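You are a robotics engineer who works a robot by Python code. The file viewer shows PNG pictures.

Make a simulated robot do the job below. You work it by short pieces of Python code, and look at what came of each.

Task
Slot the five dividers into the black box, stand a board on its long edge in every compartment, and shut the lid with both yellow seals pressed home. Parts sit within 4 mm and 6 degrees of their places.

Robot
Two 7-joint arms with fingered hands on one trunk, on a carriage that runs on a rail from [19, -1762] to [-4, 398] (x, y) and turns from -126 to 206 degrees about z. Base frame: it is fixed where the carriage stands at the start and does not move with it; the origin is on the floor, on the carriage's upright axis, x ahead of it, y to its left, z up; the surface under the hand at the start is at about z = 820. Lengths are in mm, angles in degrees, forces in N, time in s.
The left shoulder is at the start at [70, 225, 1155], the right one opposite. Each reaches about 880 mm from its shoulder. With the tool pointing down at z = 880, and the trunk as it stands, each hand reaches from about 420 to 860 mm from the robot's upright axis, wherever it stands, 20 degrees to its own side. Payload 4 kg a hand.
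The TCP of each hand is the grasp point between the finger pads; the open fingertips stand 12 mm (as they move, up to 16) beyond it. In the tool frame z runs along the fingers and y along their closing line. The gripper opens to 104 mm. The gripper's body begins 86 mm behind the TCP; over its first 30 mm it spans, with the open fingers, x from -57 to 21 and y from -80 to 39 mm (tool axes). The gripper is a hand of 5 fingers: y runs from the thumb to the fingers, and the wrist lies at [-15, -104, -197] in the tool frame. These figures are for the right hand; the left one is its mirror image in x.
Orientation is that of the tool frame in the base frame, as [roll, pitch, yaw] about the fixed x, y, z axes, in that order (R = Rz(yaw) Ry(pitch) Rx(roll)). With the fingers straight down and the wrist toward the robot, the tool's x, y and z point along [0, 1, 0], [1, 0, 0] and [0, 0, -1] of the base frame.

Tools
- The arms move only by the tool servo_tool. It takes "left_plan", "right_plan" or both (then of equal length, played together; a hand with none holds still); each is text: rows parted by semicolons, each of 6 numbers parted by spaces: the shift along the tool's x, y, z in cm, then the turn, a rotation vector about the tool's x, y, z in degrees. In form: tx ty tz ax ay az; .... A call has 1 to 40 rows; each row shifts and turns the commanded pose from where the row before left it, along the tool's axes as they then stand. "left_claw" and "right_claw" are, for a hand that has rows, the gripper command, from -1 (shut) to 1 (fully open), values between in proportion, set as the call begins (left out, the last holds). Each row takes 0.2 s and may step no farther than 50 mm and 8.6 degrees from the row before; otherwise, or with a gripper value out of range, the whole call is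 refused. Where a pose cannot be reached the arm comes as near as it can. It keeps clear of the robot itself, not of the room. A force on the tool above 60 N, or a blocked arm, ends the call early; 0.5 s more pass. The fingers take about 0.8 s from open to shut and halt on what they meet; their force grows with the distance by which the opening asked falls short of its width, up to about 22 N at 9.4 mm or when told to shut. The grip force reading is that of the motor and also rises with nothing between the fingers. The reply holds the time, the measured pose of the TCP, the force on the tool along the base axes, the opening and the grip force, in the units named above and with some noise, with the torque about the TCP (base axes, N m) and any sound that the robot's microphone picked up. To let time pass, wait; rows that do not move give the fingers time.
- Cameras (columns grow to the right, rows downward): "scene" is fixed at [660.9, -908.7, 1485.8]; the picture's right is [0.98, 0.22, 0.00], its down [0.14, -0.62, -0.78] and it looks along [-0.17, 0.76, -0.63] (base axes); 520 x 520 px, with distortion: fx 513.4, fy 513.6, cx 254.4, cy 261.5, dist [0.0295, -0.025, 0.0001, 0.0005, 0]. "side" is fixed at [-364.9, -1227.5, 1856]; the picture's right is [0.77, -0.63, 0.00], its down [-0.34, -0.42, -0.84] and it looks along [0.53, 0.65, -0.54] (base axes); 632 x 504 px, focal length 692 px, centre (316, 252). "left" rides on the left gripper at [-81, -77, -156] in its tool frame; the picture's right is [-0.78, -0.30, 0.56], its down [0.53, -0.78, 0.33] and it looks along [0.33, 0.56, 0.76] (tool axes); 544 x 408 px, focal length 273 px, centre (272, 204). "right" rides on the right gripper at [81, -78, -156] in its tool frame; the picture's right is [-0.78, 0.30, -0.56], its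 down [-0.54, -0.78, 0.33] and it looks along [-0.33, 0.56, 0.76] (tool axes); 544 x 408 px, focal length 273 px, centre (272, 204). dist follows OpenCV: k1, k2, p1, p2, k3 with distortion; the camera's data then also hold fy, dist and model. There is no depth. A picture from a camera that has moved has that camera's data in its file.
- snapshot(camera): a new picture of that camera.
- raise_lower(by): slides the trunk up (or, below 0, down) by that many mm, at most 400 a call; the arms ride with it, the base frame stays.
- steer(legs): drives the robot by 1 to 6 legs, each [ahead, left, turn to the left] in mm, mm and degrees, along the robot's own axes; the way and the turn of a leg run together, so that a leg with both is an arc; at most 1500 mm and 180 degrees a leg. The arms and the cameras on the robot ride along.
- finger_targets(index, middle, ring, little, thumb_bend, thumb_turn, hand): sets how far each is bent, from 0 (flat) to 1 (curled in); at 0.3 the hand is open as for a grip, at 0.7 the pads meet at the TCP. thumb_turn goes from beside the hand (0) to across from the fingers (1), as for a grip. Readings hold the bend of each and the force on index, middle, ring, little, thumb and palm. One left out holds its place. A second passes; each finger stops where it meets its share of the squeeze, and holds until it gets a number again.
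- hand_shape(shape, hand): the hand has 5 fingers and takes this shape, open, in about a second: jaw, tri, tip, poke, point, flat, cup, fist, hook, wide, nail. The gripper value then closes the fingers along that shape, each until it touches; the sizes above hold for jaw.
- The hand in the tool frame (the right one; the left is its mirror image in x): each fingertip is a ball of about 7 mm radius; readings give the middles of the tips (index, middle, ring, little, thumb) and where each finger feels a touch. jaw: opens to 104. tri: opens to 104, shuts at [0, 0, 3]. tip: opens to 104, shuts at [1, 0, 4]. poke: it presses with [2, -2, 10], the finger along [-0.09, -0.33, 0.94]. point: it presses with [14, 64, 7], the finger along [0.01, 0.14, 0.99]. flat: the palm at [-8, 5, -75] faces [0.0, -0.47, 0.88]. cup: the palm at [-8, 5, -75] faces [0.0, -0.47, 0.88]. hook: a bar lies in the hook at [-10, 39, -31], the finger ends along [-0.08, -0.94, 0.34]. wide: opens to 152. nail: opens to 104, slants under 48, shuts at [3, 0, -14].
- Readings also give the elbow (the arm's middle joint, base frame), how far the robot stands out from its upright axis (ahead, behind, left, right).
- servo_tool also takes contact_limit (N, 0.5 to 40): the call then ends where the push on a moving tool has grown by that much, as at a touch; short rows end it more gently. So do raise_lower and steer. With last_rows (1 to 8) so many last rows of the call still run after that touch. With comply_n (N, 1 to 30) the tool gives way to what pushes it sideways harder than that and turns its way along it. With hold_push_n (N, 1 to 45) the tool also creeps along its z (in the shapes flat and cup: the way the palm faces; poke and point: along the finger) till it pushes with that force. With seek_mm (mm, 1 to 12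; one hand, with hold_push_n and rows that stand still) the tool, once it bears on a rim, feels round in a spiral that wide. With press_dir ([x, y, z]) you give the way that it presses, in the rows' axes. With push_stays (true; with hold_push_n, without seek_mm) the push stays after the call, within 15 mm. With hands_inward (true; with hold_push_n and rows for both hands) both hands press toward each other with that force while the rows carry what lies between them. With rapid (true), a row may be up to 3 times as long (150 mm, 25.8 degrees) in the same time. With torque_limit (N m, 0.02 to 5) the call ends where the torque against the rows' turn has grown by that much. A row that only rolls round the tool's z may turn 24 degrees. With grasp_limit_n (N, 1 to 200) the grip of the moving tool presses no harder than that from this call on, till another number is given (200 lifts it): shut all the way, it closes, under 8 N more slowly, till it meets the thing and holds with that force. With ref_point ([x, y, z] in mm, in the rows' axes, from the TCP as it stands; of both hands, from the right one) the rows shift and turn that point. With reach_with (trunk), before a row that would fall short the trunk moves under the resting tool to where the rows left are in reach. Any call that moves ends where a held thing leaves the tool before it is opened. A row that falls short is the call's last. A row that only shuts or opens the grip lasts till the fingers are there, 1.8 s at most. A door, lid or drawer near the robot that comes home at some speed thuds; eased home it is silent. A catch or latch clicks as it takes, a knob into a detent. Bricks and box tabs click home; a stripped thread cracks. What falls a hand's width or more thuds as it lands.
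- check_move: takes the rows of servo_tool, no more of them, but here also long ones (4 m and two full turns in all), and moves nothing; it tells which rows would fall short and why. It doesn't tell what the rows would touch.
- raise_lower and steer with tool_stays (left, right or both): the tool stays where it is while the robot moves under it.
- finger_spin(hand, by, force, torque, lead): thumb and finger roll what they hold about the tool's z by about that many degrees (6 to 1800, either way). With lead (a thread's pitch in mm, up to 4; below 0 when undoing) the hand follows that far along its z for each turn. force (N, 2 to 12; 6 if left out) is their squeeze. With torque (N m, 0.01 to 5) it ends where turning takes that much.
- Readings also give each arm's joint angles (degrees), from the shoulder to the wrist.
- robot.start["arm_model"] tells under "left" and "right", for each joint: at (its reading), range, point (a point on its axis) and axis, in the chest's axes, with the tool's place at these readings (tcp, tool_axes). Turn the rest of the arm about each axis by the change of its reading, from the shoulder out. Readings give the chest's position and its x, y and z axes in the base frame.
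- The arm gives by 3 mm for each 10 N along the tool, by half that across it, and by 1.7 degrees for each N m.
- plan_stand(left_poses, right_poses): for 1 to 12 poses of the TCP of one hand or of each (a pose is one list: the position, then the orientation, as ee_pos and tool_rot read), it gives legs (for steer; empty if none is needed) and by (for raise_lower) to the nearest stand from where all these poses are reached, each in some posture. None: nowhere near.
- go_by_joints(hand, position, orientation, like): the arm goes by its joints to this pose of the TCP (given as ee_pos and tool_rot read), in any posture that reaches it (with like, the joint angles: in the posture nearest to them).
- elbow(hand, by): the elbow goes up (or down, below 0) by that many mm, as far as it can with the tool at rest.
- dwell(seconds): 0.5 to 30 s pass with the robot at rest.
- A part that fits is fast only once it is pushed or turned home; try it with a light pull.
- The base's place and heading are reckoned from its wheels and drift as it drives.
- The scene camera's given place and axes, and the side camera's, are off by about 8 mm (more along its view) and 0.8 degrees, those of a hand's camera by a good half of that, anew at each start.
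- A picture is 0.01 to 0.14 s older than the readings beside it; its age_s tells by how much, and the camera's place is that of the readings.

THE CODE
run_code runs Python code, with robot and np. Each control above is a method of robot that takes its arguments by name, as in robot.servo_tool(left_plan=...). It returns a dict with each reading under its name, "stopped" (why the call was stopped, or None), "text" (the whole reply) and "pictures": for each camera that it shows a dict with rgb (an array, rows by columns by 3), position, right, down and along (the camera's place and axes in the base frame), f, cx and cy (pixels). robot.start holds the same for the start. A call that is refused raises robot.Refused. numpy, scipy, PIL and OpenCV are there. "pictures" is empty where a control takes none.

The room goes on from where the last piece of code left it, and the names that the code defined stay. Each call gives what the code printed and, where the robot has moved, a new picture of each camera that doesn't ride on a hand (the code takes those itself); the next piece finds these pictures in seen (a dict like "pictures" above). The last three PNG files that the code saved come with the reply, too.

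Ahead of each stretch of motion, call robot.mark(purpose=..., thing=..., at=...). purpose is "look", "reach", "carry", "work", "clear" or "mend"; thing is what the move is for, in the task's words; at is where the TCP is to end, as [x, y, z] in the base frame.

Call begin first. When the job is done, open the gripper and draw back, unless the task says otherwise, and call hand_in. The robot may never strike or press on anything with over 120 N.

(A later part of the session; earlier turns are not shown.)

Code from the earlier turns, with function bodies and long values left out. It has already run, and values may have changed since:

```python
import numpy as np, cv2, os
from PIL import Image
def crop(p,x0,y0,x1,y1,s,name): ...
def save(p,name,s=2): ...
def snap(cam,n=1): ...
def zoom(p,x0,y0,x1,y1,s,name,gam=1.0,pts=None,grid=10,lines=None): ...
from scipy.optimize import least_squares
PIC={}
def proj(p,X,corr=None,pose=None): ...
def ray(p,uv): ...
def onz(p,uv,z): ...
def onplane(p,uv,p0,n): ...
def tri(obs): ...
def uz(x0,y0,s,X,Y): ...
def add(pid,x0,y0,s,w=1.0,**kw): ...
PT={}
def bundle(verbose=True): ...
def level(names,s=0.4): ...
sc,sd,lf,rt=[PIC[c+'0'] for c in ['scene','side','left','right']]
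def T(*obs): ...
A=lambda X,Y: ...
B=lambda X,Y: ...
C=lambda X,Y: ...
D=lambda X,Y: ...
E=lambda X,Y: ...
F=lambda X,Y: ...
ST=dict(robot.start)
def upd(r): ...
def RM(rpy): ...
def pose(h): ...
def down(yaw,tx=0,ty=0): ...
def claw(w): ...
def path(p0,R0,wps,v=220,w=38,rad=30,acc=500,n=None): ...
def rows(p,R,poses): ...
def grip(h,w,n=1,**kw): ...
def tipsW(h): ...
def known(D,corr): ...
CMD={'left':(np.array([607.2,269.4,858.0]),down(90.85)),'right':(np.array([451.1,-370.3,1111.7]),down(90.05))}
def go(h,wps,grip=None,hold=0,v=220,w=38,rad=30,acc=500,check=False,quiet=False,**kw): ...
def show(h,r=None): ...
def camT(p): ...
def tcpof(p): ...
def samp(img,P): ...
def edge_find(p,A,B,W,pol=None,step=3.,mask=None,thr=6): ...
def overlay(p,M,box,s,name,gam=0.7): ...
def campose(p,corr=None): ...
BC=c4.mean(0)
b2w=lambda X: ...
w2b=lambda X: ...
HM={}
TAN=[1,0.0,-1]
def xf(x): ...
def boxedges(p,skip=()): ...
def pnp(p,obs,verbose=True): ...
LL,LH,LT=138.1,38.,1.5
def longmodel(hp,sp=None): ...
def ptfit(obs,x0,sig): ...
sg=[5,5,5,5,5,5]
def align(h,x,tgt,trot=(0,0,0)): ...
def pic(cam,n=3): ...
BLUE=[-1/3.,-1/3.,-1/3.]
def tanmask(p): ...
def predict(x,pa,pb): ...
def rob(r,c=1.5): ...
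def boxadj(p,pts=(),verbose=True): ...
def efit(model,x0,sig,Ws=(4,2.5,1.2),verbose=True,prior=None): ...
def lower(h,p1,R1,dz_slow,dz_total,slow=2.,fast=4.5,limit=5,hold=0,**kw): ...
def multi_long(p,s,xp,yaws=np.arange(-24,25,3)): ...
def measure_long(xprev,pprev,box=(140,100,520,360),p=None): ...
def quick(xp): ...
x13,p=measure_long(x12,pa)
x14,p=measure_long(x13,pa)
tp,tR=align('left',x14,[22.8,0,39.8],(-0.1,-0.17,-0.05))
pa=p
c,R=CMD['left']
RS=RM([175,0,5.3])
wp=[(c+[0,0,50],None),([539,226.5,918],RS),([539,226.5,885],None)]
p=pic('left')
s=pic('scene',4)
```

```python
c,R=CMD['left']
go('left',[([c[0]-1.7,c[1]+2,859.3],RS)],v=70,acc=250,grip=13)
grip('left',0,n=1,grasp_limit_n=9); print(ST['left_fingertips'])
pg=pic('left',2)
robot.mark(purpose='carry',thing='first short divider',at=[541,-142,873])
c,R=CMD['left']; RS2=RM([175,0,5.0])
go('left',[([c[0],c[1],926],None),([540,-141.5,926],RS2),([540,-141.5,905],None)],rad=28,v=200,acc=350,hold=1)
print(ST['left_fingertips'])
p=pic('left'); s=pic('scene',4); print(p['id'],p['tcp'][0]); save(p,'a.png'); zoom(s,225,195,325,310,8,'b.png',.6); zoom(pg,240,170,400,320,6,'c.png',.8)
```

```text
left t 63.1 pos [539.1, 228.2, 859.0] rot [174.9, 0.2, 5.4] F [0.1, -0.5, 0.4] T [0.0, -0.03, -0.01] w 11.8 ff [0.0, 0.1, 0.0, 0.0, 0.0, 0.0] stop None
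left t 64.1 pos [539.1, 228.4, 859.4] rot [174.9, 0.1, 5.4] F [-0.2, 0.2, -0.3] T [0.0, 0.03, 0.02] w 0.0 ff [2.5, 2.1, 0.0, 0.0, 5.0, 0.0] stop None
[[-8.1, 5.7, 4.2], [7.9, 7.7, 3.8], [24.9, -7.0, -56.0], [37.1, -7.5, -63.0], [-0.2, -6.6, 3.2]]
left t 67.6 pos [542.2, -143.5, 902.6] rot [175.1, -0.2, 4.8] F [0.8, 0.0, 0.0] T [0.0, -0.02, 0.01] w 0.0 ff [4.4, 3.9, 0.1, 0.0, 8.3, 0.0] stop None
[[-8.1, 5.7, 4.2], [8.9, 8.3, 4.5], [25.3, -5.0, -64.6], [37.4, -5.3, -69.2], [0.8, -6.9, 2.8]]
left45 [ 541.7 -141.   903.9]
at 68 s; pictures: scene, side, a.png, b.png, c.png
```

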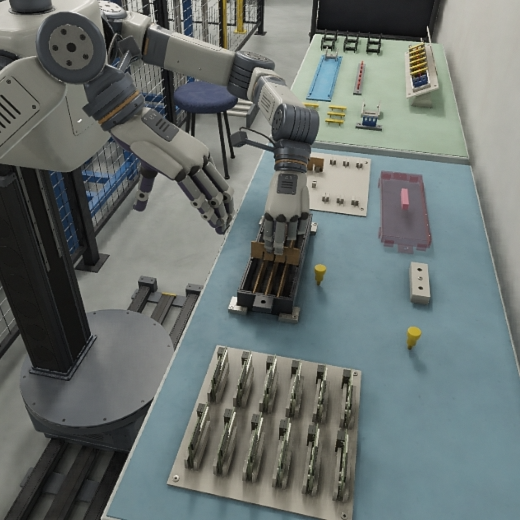

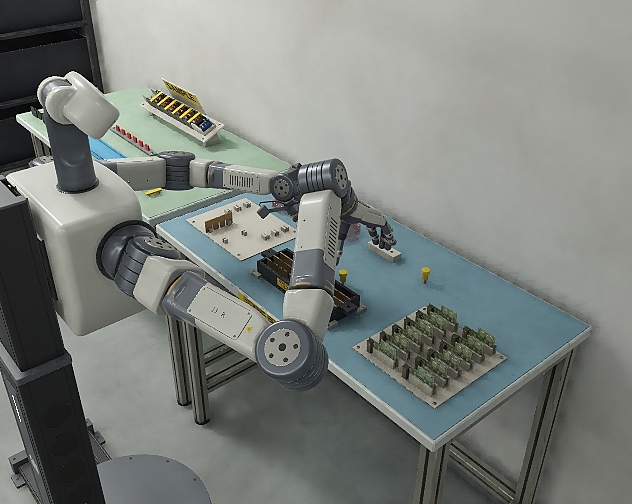

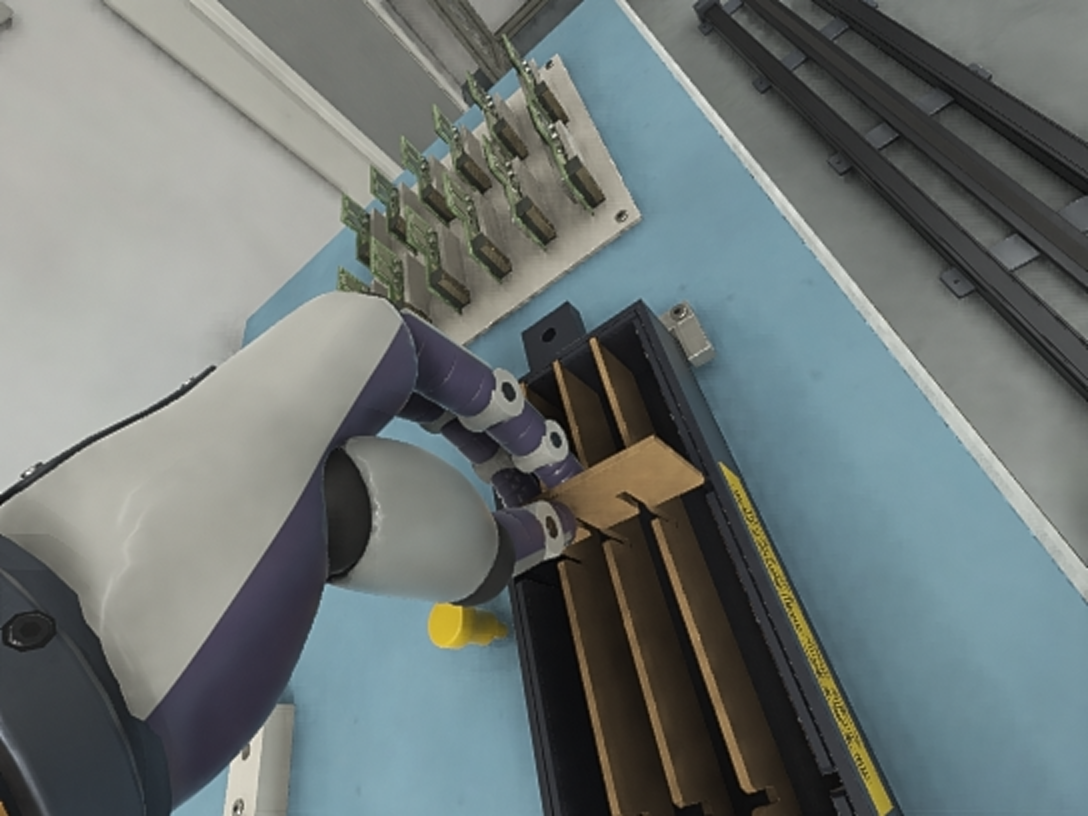

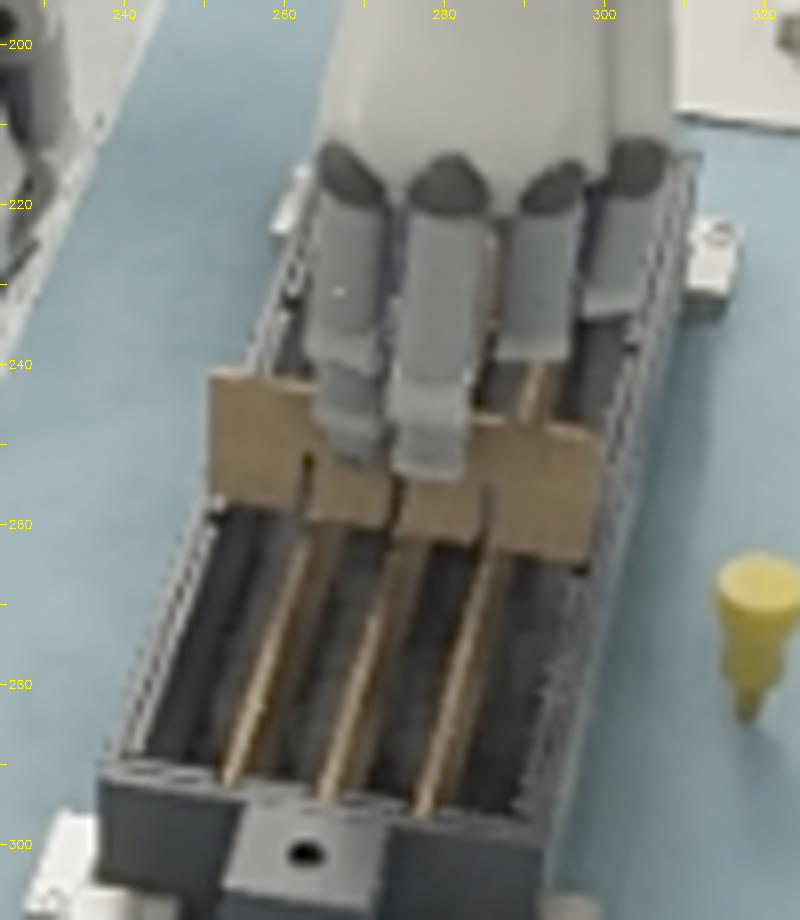

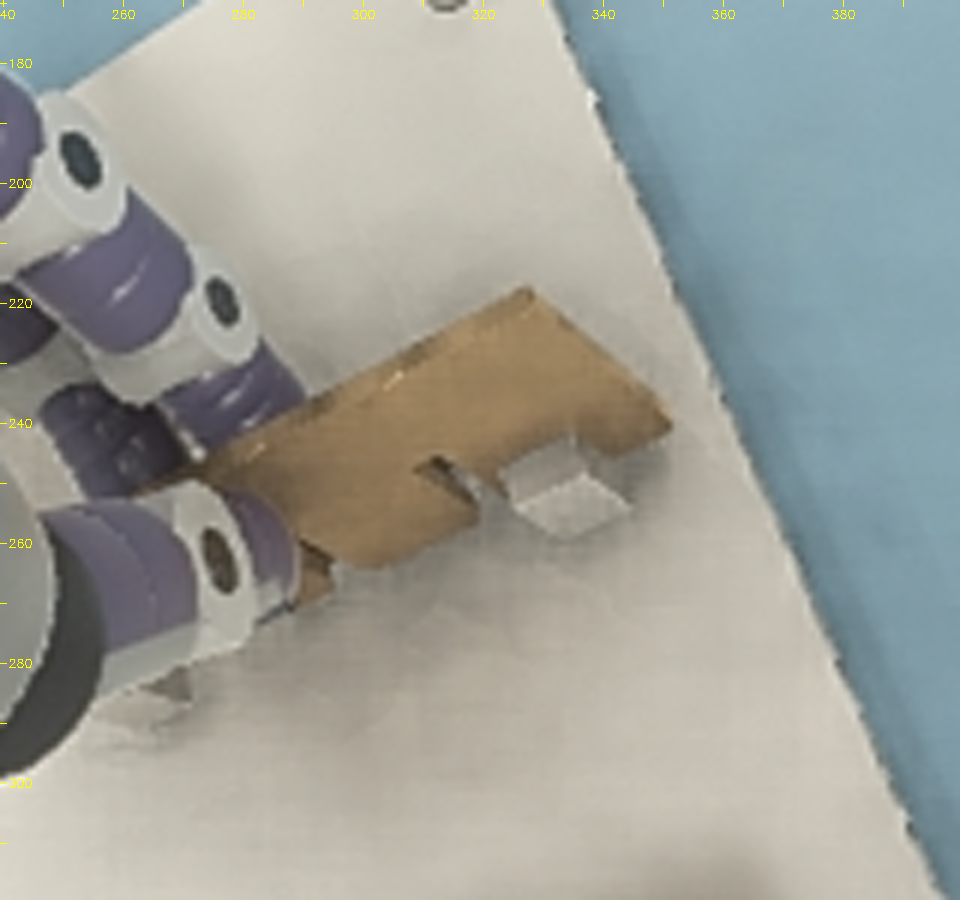

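```python
rp=pic('right',4)
zoom(p,240,140,390,300,7,'a.png',.55,pts=proj(p,[PT[n] for n in['holeM','brMM','bxMM']]))
zoom(p,200,280,460,408,4,'b.png',.55,pts=proj(p,[PT['seal1']]))
zoom(rp,0,60,150,240,6,'c.png',.55)
```

```text
at 68 s; pictures: a.png, b.png, c.png
```

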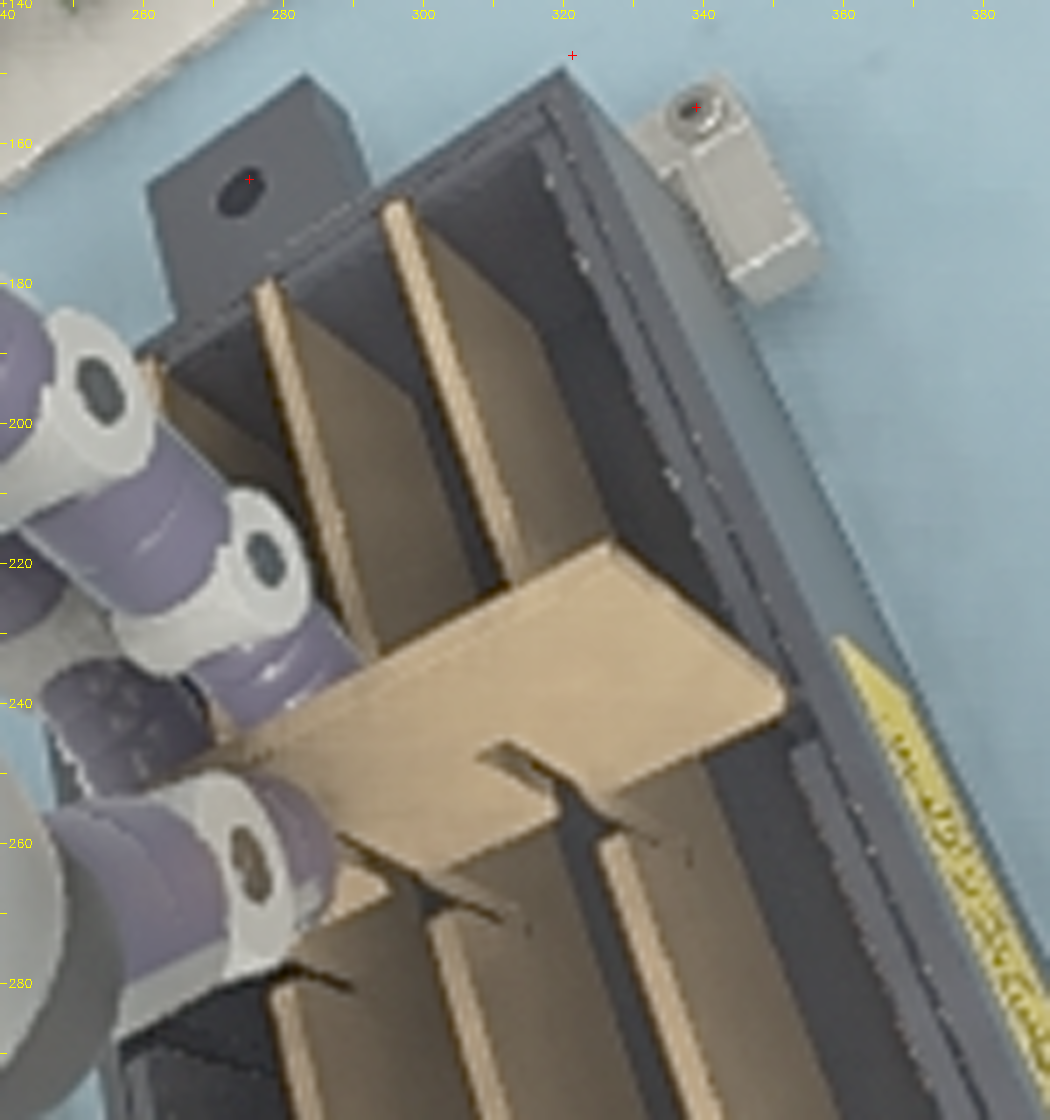

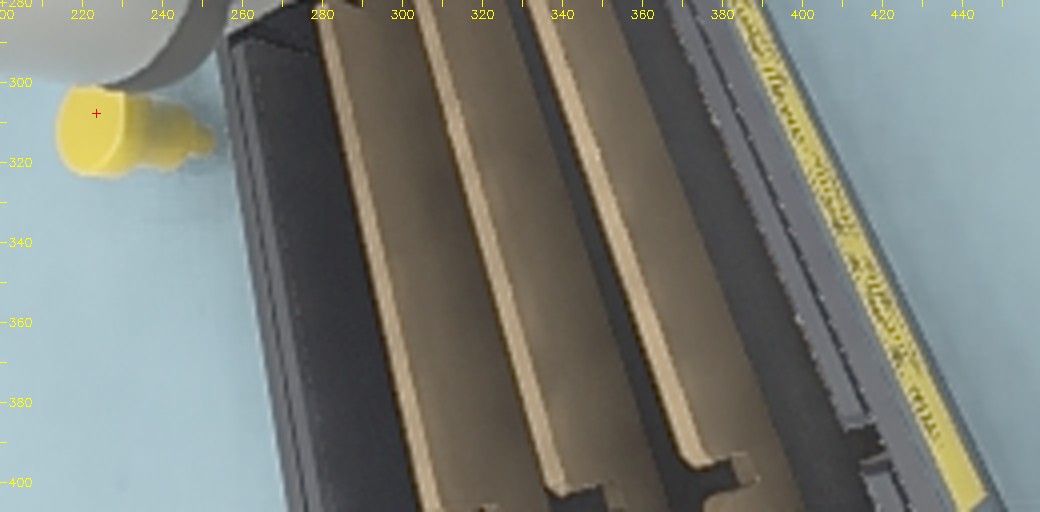

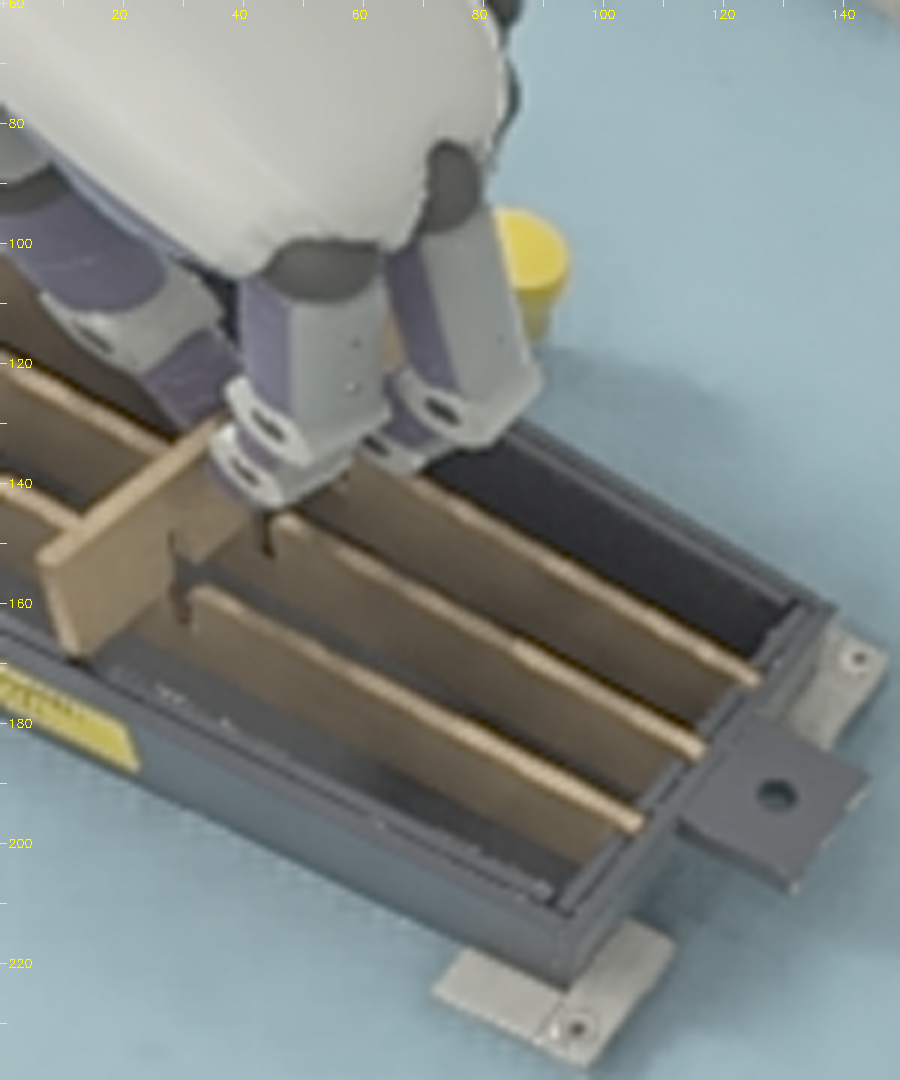

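```python
ADJS=np.array([1.8,1.8,1.8,.2,.2,.2])
def boxadj(p,pts=(),verbose=True,init=None,extra=(),mask=None):
    a,b=50.7,142.7; k=(tanmask(p)|HM[p['cam']]) if mask is None else mask; tw,tl=15.9,170.8
    E=[((a,b-3,0),(a,0,0)),((a,0,0),(a,-b+2,0)),((a-2,-b,0),(18,-b,0)),((-25,-b,0),(-a+2,-b,0)),((-a+2,b,0),(-18,b,0)),((18,b,0),(a-2,b,0)),
       ((tw,-b-3,.5),(tw,-tl+2,.5)),((13,-tl,.5),(-13,-tl,.5)),((-13,tl,.5),(13,tl,.5)),((tw,tl-2,.5),(tw,b+3,.5))]+list(extra)
    p['adj']=np.zeros(6) if init is None else np.array(init)
    for W in(3.5,2,1.5):
        F=[edge_find(p,b2w(A),b2w(B),W,BLUE,mask=k,thr=12) for A,B in E]
        def res(d,each=False):
            p['adj']=d; ps=campose(p); r=[]
            for (A,B),f in zip(E,F):
                if not f: r.append(np.zeros(0)); continue
                t=np.array([q[0] for q in f]); U=proj(p,b2w(np.array(A)+t[:,None]*(np.array(B)-np.array(A))),pose=ps)
                e=(U-np.array([q[1] for q in f]))@f[0][2]
                r.append(e if each else rob(e/.35)*min(1,np.sqrt(6/len(f))))
            if each: return r
            return np.concatenate(r+[(proj(p,X,pose=ps)[0]-uv)/.35 for X,uv in pts]+[d/ADJS])
        d=least_squares(res,p['adj']).x; p['adj']=d
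    if verbose: print('adj',np.round(d,2).tolist(),[(len(r),round(float(np.median(r)),2)) if len(r) else 0 for r in res(d,True)],np.round([proj(p,X)[0]-uv for X,uv in pts],1).tolist())
Z=lambda X,Y:uz(240,140,7,X,Y)
pts=[(PT['holeM'],Z(241,193)),(PT['bxMM'],Z(564,66)),(PT['brMM'],Z(687,107)),(PT['seal1'],uz(200,280,4,91,130)),(b2w([-45,45.2,0]),uz(200,280,4,865,447)),(b2w([-15.9,-170.8,.5]),Z(308,73)),(b2w([15.9,-170.8,.5]),Z(146,188))]
boxadj(p,pts)
for k in['position','right','down','along']: rp[k]=rt[k]
SL=46.
def shortmodel(hp,sp,rp):
    def f(x):
        g=xf(x); k=HM['left']; t=LT
        M=[(hp,g([0,-t,0]),g([-SL+1,-t,0]),TAN,k,1.2),(hp,g([-SL,-t,-1]),g([-SL,-t,-LH+4]),TAN,k,1.2),(hp,g([-SL+4,t,-LH]),g([-29,t,-LH]),TAN,k,1),(hp,g([-17,t,-LH]),g([-6,t,-LH]),[.3,.3,.3],k,.7)]
        if sp is not None:
            M+=[(sp,g([-SL+2,t,0]),g([-24,t,0]),TAN,None,.8),(sp,g([36,t,0]),g([SL-2,t,0]),TAN,None,.8),(sp,g([SL,-t,-2]),g([SL,-t,-LH+4]),TAN,None,.8),(sp,g([SL-4,-t,-LH]),g([30,-t,-LH]),TAN,None,.8),(sp,g([-29,-t,-LH]),g([-SL+4,-t,-LH]),TAN,None,.8),(sp,g([-SL,0,-LH+4]),g([-SL,0,-2]),TAN,None,.8)]
        if rp is not None:
            M+=[(rp,g([-SL+2,t,0]),g([-5,t,0]),[.3,.3,.3],None,.6),(rp,g([-SL,t,-LH+5]),g([-SL,t,-3]),TAN,None,.6)]
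        return M
    return f
S8=lambda X,Y:uz(225,195,8,X,Y)
xs=ptfit([(p,[-SL,-LT,0],Z(610,539)),(s,[-SL,0,0],S8(209,371)),(s,[SL,0,0],S8(602,430)),(s,[-SL,-LT,-LH],S8(210,505)),(s,[SL,-LT,-LH],S8(594,566)),(p,[-22.5,LT,-19],Z(487,757)),(rp,[-SL,0,0],uz(0,60,6,42,557))],np.array([0,-45,46,0,0,0.]),np.array([5,5,5,5,5,5.]))
print(xs)
xs=efit(shortmodel(p,s,rp),xs,sg,Ws=(2.5,2,1.2)); print(np.round(xs,2).tolist(),w2b(p['tcp'][0]))
def showshort(x,p,s,rp):
    M=shortmodel(p,s,rp)(x)
    a=overlay(p,M,(260,190,380,300),6,None); b=overlay(s,M,(240,205,320,280),8,None); 
    b=np.vstack([b,np.zeros((a.shape[0]-b.shape[0],b.shape[1],3),np.uint8)]); Image.fromarray(np.hstack([a,b])).save('a.png')
    for e in[(-SL,0,-LH),(SL,0,-LH)]: print(w2b(xf(x)(e)))
showshort(xs,p,s,rp)
print('notches',[w2b(onz(p,Z(*q),BC[2])) for q in[(611,843),(444,921),(284,988)]])
```

```text
adj [2.74, -2.06, 3.05, 0.02, -0.32, 0.37] [(29, -0.01), (11, 0.01), 0, (8, -0.32), 0, 0, (5, 0.06), (7, 0.09), 0, 0] [[-0.1, -0.2], [0.0, -0.2], [0.5, 1.1], [-0.1, -0.3], [0.2, -0.3], [-0.2, -0.4], [-0.5, -0.3]]
[  0.1 -47.   45.1   1.   -0.8  -1.5]
edges [(10, -0.04, 0.07), (9, -0.06, 0.08), (5, -0.11, 0.11), (4, -0.02, 0.06), (2, 0.2, 0.29), (2, 0.11, 0.11), (2, -0.75, 0.75), (2, -0.39, 0.39), (2, -0.36, 0.41), (4, 0.22, 0.22), (12, -0.26, 0.26), (4, 0.37, 0.37)]
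sd [0.14, 0.22, 0.25, 0.22, 0.34, 0.37]
[-0.76, -46.88, 44.8, 1.44, 0.53, -1.09] [  1.  -43.7  41.4]
[-47.1 -45.    7.2]
[ 44.9 -46.8   6.4]
notches [array([-21.6, -41.8,   0. ]), array([  0. , -41.9,   0. ]), array([ 22.3, -42.8,   0. ])]
at 68 s; pictures: a.png
```

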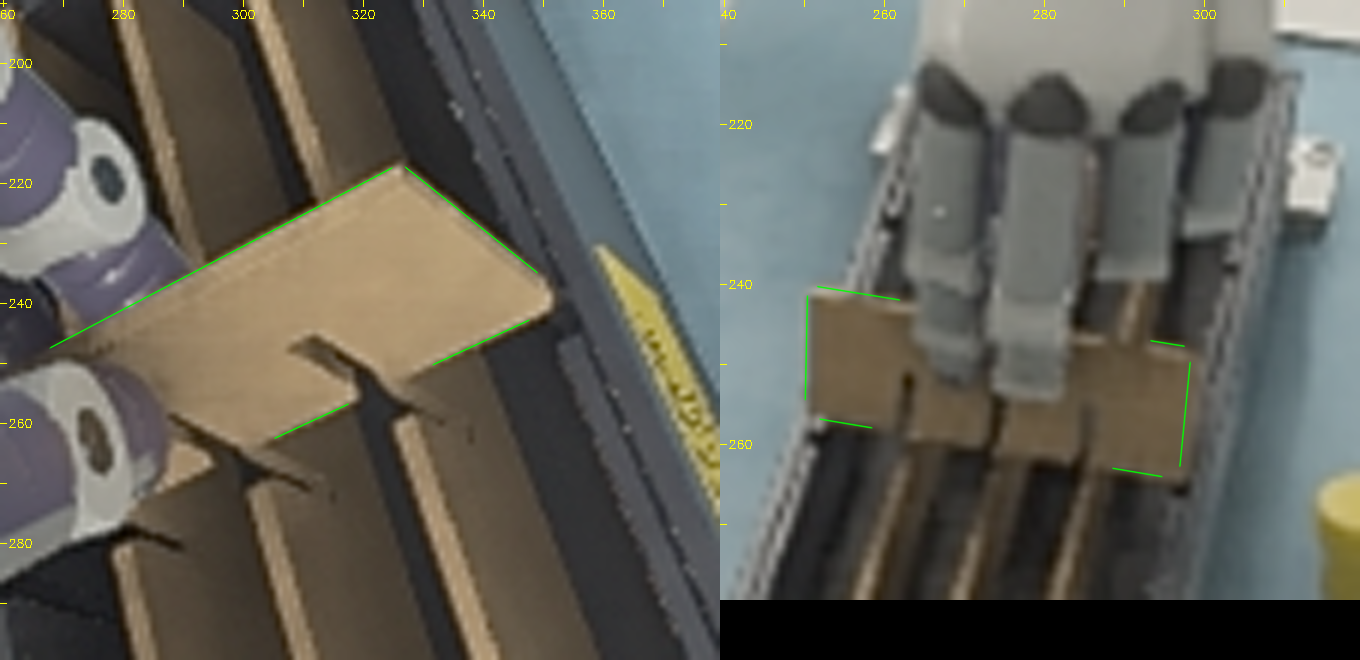

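```python
tp,tR=align('left',xs,[0.1,-45.1,42.5],(0.4,0,0)); pa=p
r=lower('left',tp,tR,10,27,limit=3.5)
p=pic('left',2); s=pic('scene',3); zoom(p,240,140,400,320,6,'a.png',.55); zoom(s,225,195,325,310,8,'b.png',.6); print(ST['left_fingertips'])
```

```text
left t 69.7 pos [542.1, -140.9, 890.6] rot [174.0, -0.5, 6.0] F [0.6, 0.1, -0.5] T [0.01, 0.03, -0.01] w 0.0 ff [4.5, 3.9, 0.1, 0.0, 8.6, 0.0] stop stopped in row 8 (left hand): the force on the tool changed by as much as was asked; the commanded pose now lies on the row's line, as far along as the tool got
   > stopped in row 8 (left hand): the force on the tool changed by as much as was asked; the commanded pose now lies on the row's line, as far along as the tool got
[[-8.1, 5.7, 4.2], [8.9, 8.3, 4.5], [25.3, -5.0, -64.6], [37.4, -5.3, -69.2], [-0.5, -7.4, 2.9]]
at 70 s; pictures: scene, side, a.png, b.png
```

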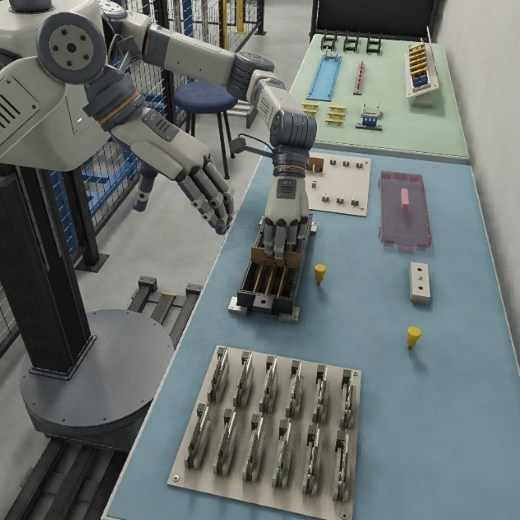

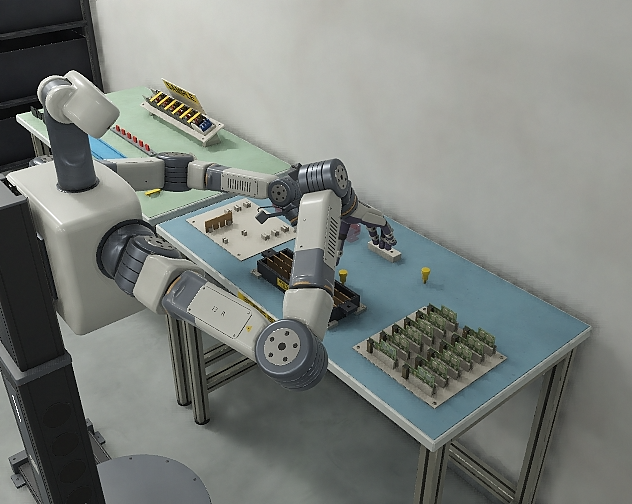

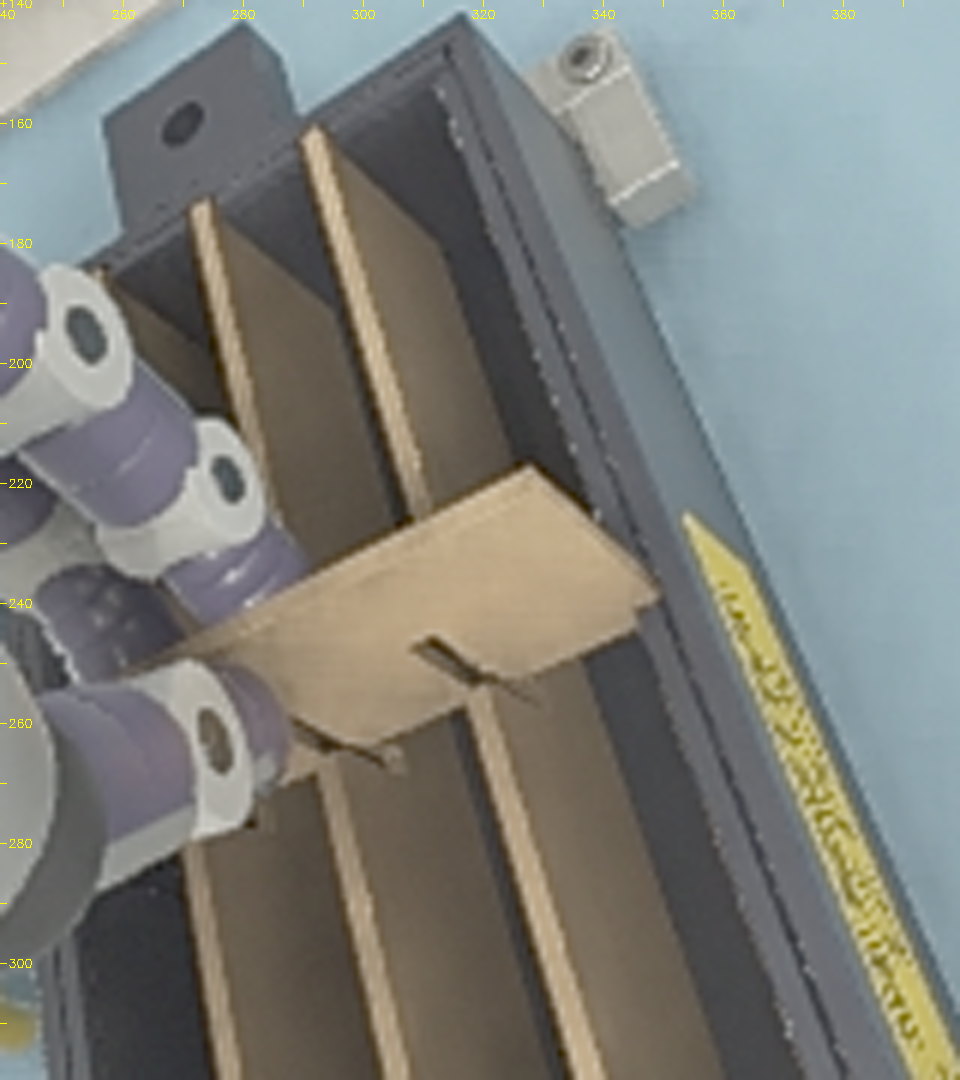

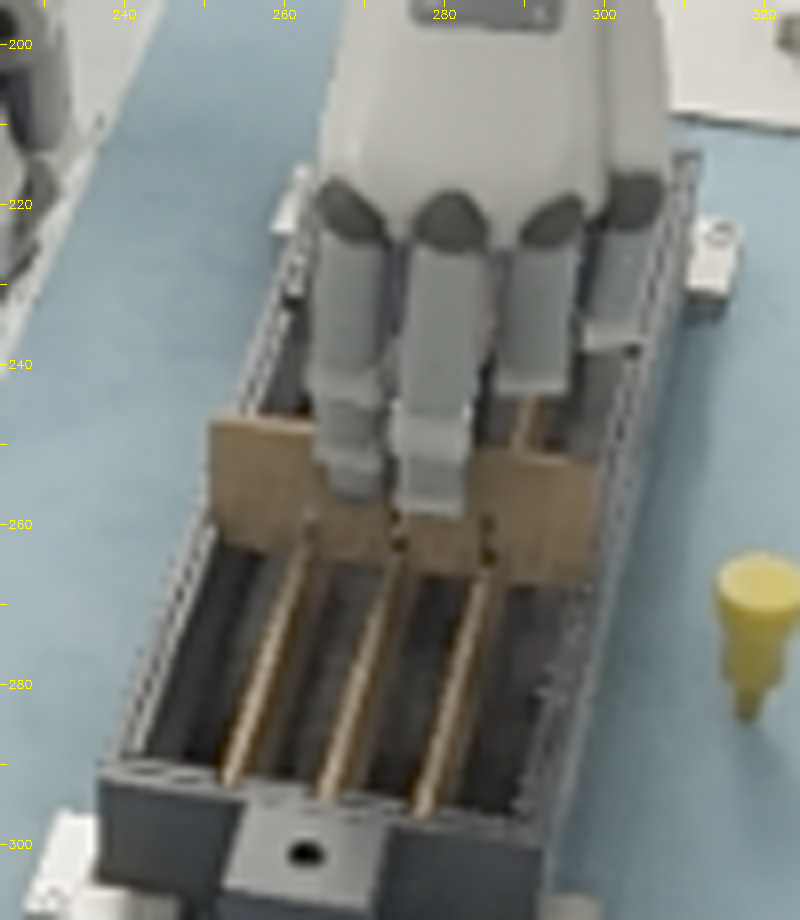

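```python
c,R=CMD['left']
r=lower('left',c+[0,0,-1.5],R,4,15.5,slow=2.5,fast=3.5,limit=5)
p=pic('left',2); s=pic('scene',3); zoom(p,240,140,400,320,6,'a.png',.55); zoom(s,225,195,325,310,8,'b.png',.6); print(ST['left_fingertips'])
```

```text
left t 71.4 pos [539.5, -142.5, 874.6] rot [173.8, -0.4, 6.0] F [-0.2, -0.2, 2.6] T [0.02, 0.01, -0.03] w 0.0 ff [4.8, 4.5, 0.0, 0.0, 12.6, 0.0] stop None
[[-8.1, 5.7, 4.2], [9.5, 7.5, 2.6], [25.3, -5.0, -64.6], [37.4, -5.3, -69.2], [0.4, -7.1, 3.3]]
at 71 s; pictures: scene, side, a.png, b.png
```

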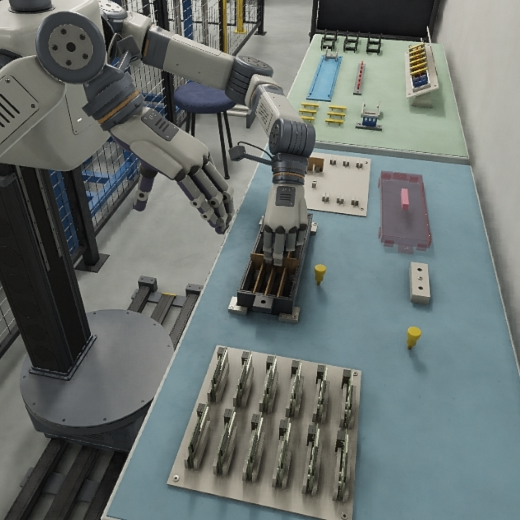

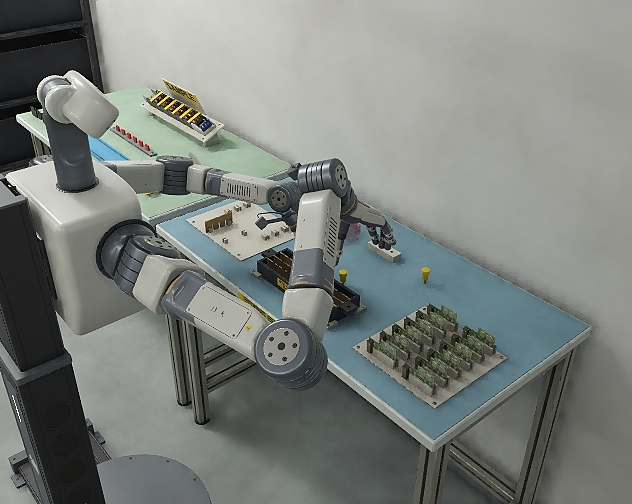

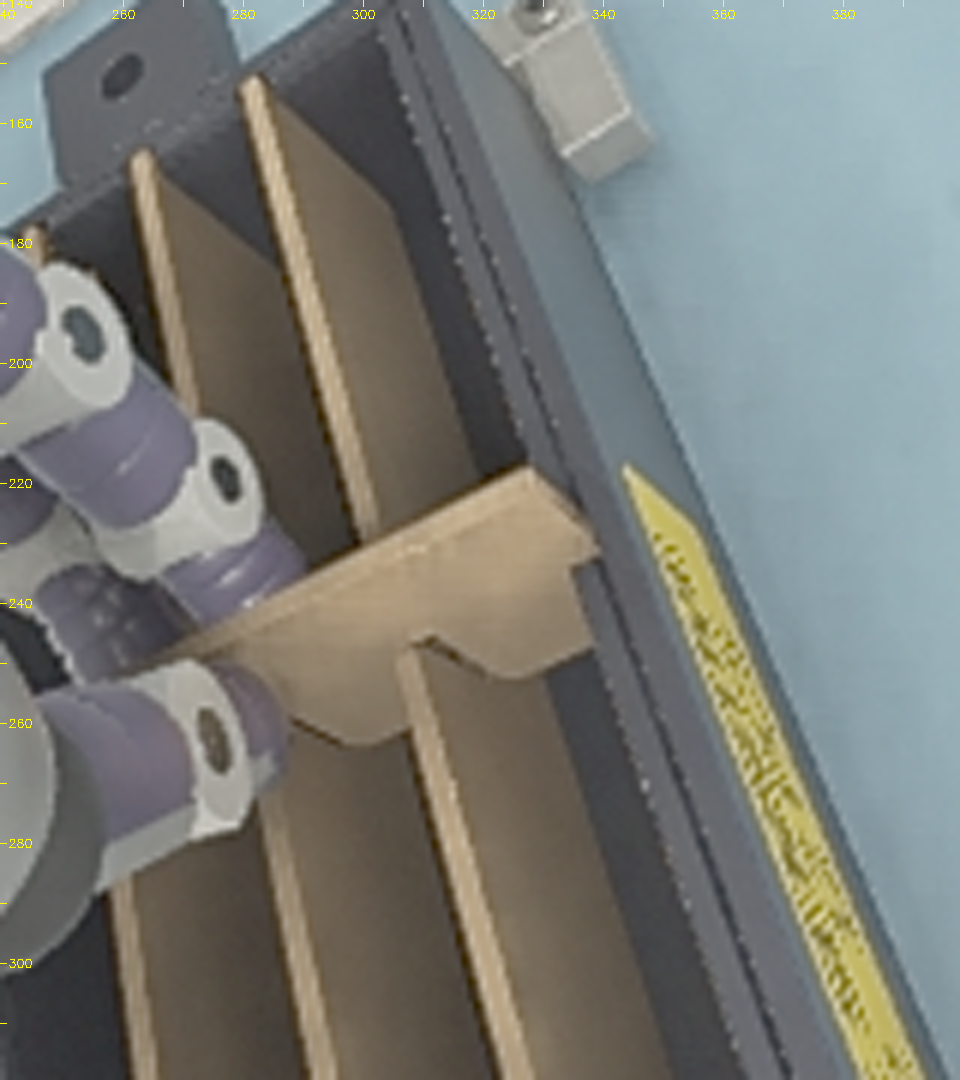

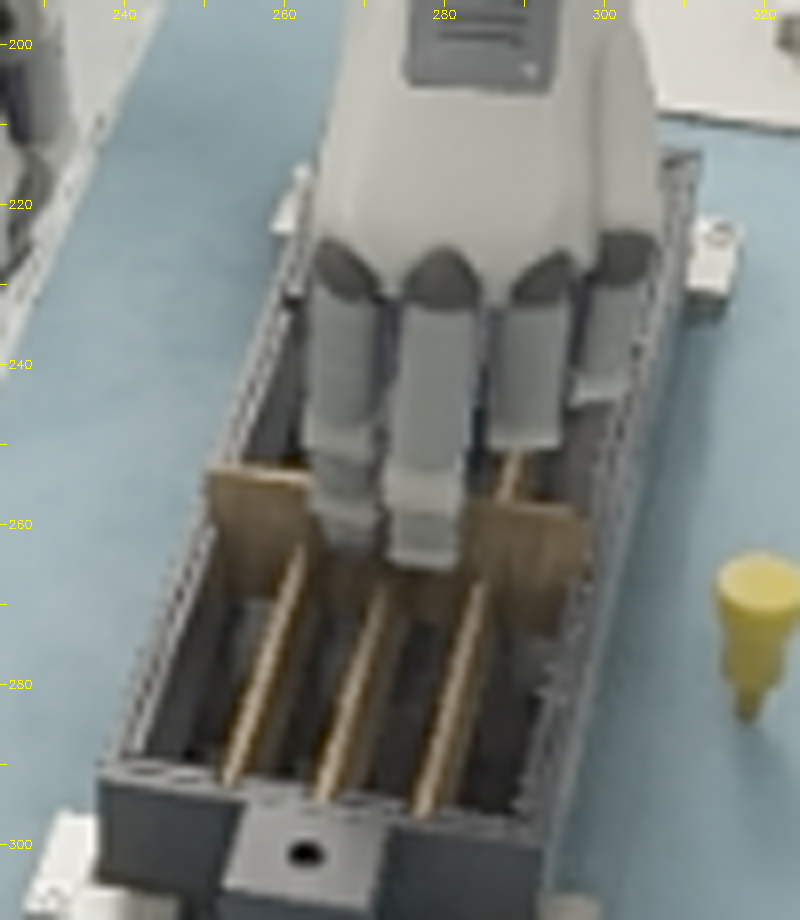

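```python
robot.mark(purpose='clear',thing='first short divider',at=[540,-142,877])
c,R=CMD['left']
go('left',[(c+[0,0,2.5],None)],grip=9,hold=2,v=20)
p=pic('left',2); s=pic('scene',3); zoom(p,240,140,400,320,6,'a.png',.55); zoom(s,225,195,325,310,8,'b.png',.6); print(ST['left_fingertips'])
```

```text
left t 72.5 pos [542.5, -141.9, 874.4] rot [173.9, -0.4, 6.0] F [-0.3, -0.2, 0.8] T [0.03, -0.03, 0.01] w 6.8 ff [0.0, 0.0, 0.1, 0.0, 0.8, 0.0] stop None
[[-8.7, 9.9, 4.4], [8.8, 10.3, 4.2], [24.4, -4.1, -65.3], [37.4, -5.3, -69.2], [0.9, -9.4, 2.3]]
at 73 s; pictures: scene, side, a.png, b.png
```

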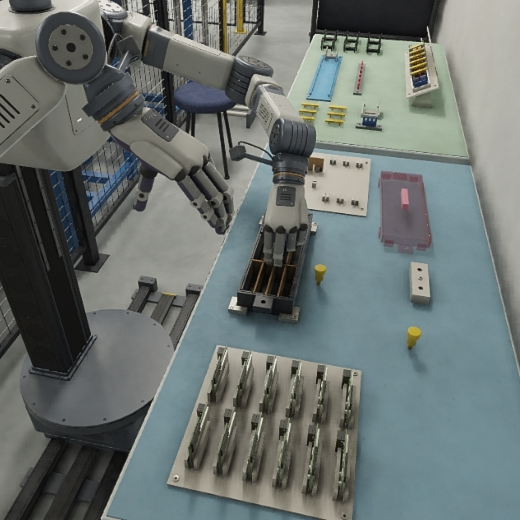

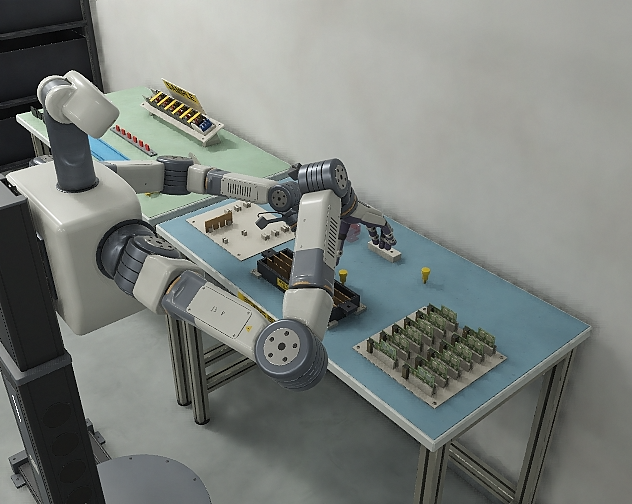

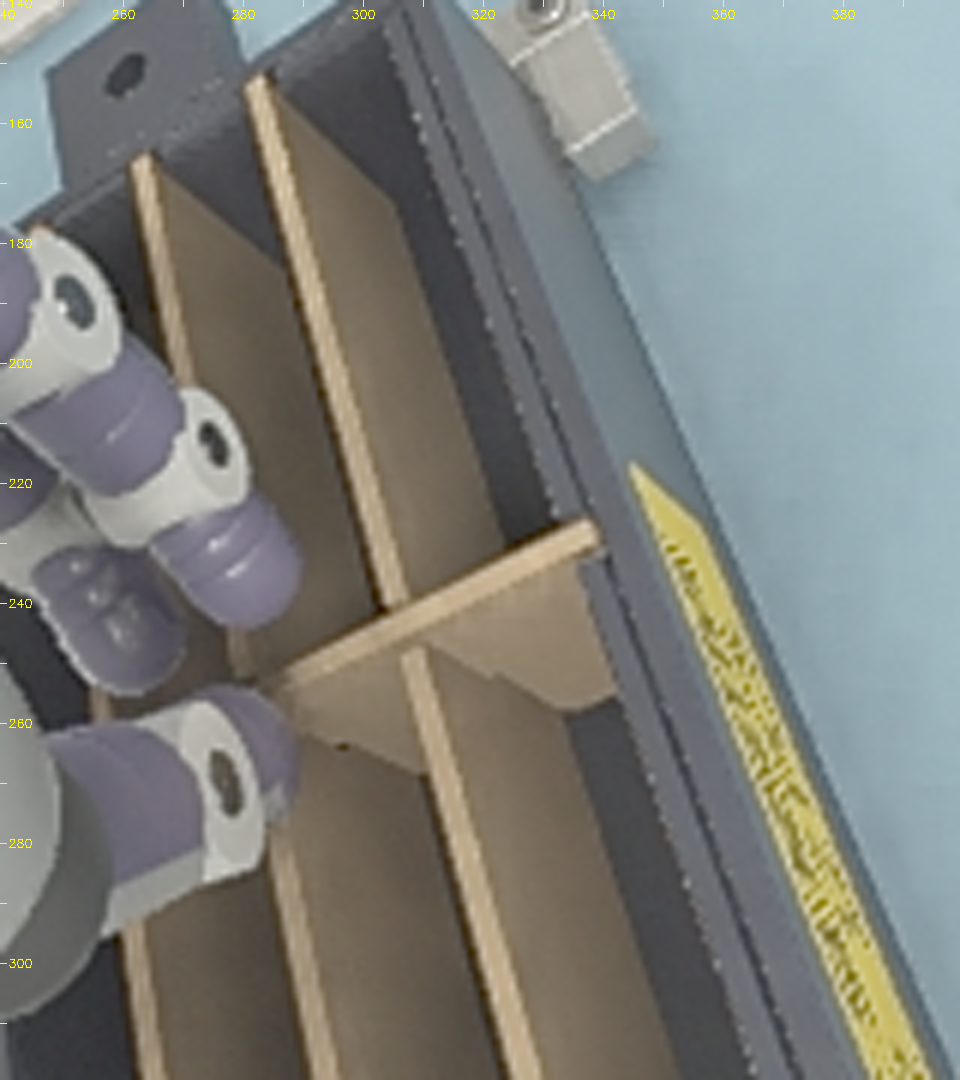

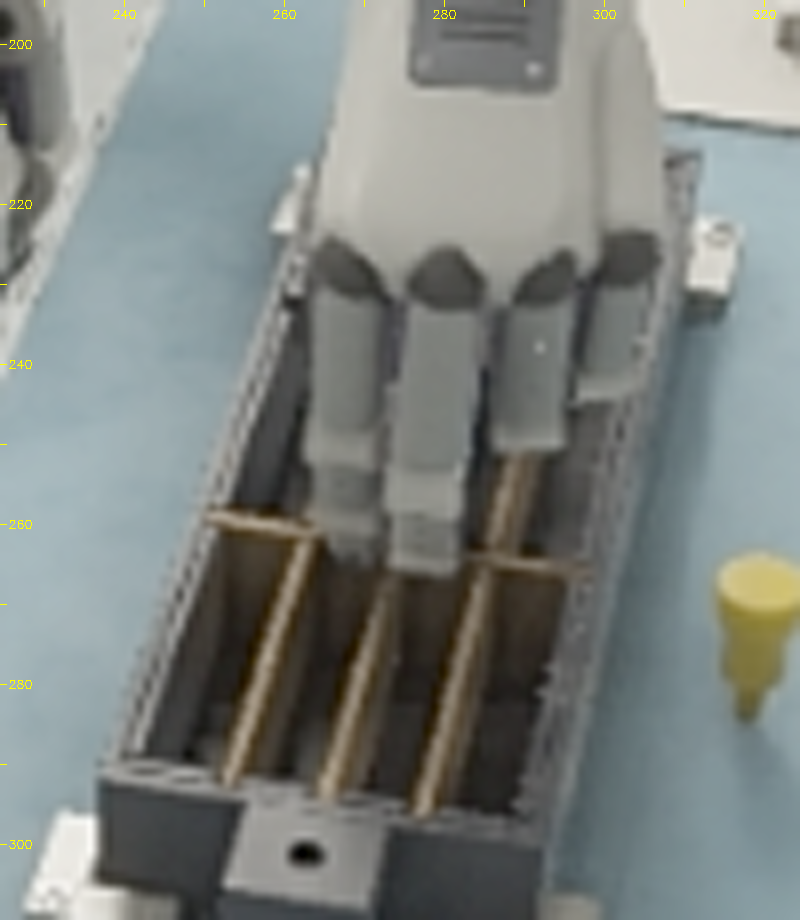

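```python
robot.mark(purpose='reach',thing='second short divider',at=[538,308,860])
c,R=CMD['left']; RS=RM([174.5,0,5.8])
go('left',[(c+[0,0,40],None),([538.3,308,912],RS),([538.3,308,880],None)],rad=30,v=220,w=40,acc=400,grip=13)
off=np.array(ST['left_ee_pos'])-CMD['left'][0]; print('off',off)
go('left',[(np.array([538.4,307.8,859.2])-np.clip(off,-3,3),RS)],v=70,acc=250)
grip('left',0,n=1,grasp_limit_n=9); print(ST['left_fingertips'])
robot.mark(purpose='carry',thing='second short divider',at=[540,-52,875])
c,R=CMD['left']; RS2=RM([174.2,-0.3,5.8])
go('left',[([c[0],c[1],922],None),(np.array([540.5,-51.5,922])-off,RS2),(np.array([540.5,-51.5,904])-off,None)],rad=26,v=200,acc=350,hold=1)
print(ST['left_fingertips'])
pa=p; p=pic('left'); s=pic('scene',4); print(p['id'],p['tcp'][0]); p['adj']=PIC['left45']['adj']
zoom(p,200,100,400,330,5,'a.png',.55,pts=proj(p,[PT[n] for n in['holeM','brMM','bxMM','seal1']])); zoom(s,225,195,325,310,8,'b.png',.6); save(p,'c.png')
```

```text
left t 76.0 pos [538.3, 307.6, 878.0] rot [174.2, -0.1, 6.2] F [0.1, 0.4, -0.2] T [-0.02, 0.03, 0.01] w 11.9 ff [0.0, 0.0, 0.0, 0.0, 0.0, 0.0] stop None
off [ 0.  -0.4 -2. ]
left t 77.0 pos [536.8, 307.1, 859.2] rot [174.5, -0.1, 6.1] F [0.4, 0.5, -0.4] T [0.02, 0.0, -0.01] w 11.9 ff [0.0, 0.1, 0.0, 0.1, 0.1, 0.0] stop None
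left t 78.0 pos [536.8, 307.3, 859.2] rot [174.5, -0.1, 6.1] F [-0.2, -0.1, -0.2] T [0.03, 0.01, 0.0] w 0.0 ff [2.4, 2.7, 0.0, 0.0, 5.4, 0.0] stop None
[[-8.1, 6.5, 4.8], [8.2, 7.5, 3.9], [24.8, -7.3, -57.3], [36.1, -7.5, -63.3], [0.0, -8.6, 3.3]]
left t 81.5 pos [539.2, -50.4, 905.0] rot [174.4, 0.0, 6.3] F [0.1, -0.5, -0.6] T [0.02, -0.01, 0.01] w 0.0 ff [4.2, 4.3, 0.0, 0.0, 8.6, 0.1] stop None
[[-9.2, 6.0, 3.7], [8.1, 7.1, 4.0], [25.6, -3.6, -66.2], [37.4, -4.4, -71.5], [0.0, -7.3, 2.4]]
left54 [539.4 -48.6 905.2]
at 81 s; pictures: scene, side, a.png, b.png, c.png
```

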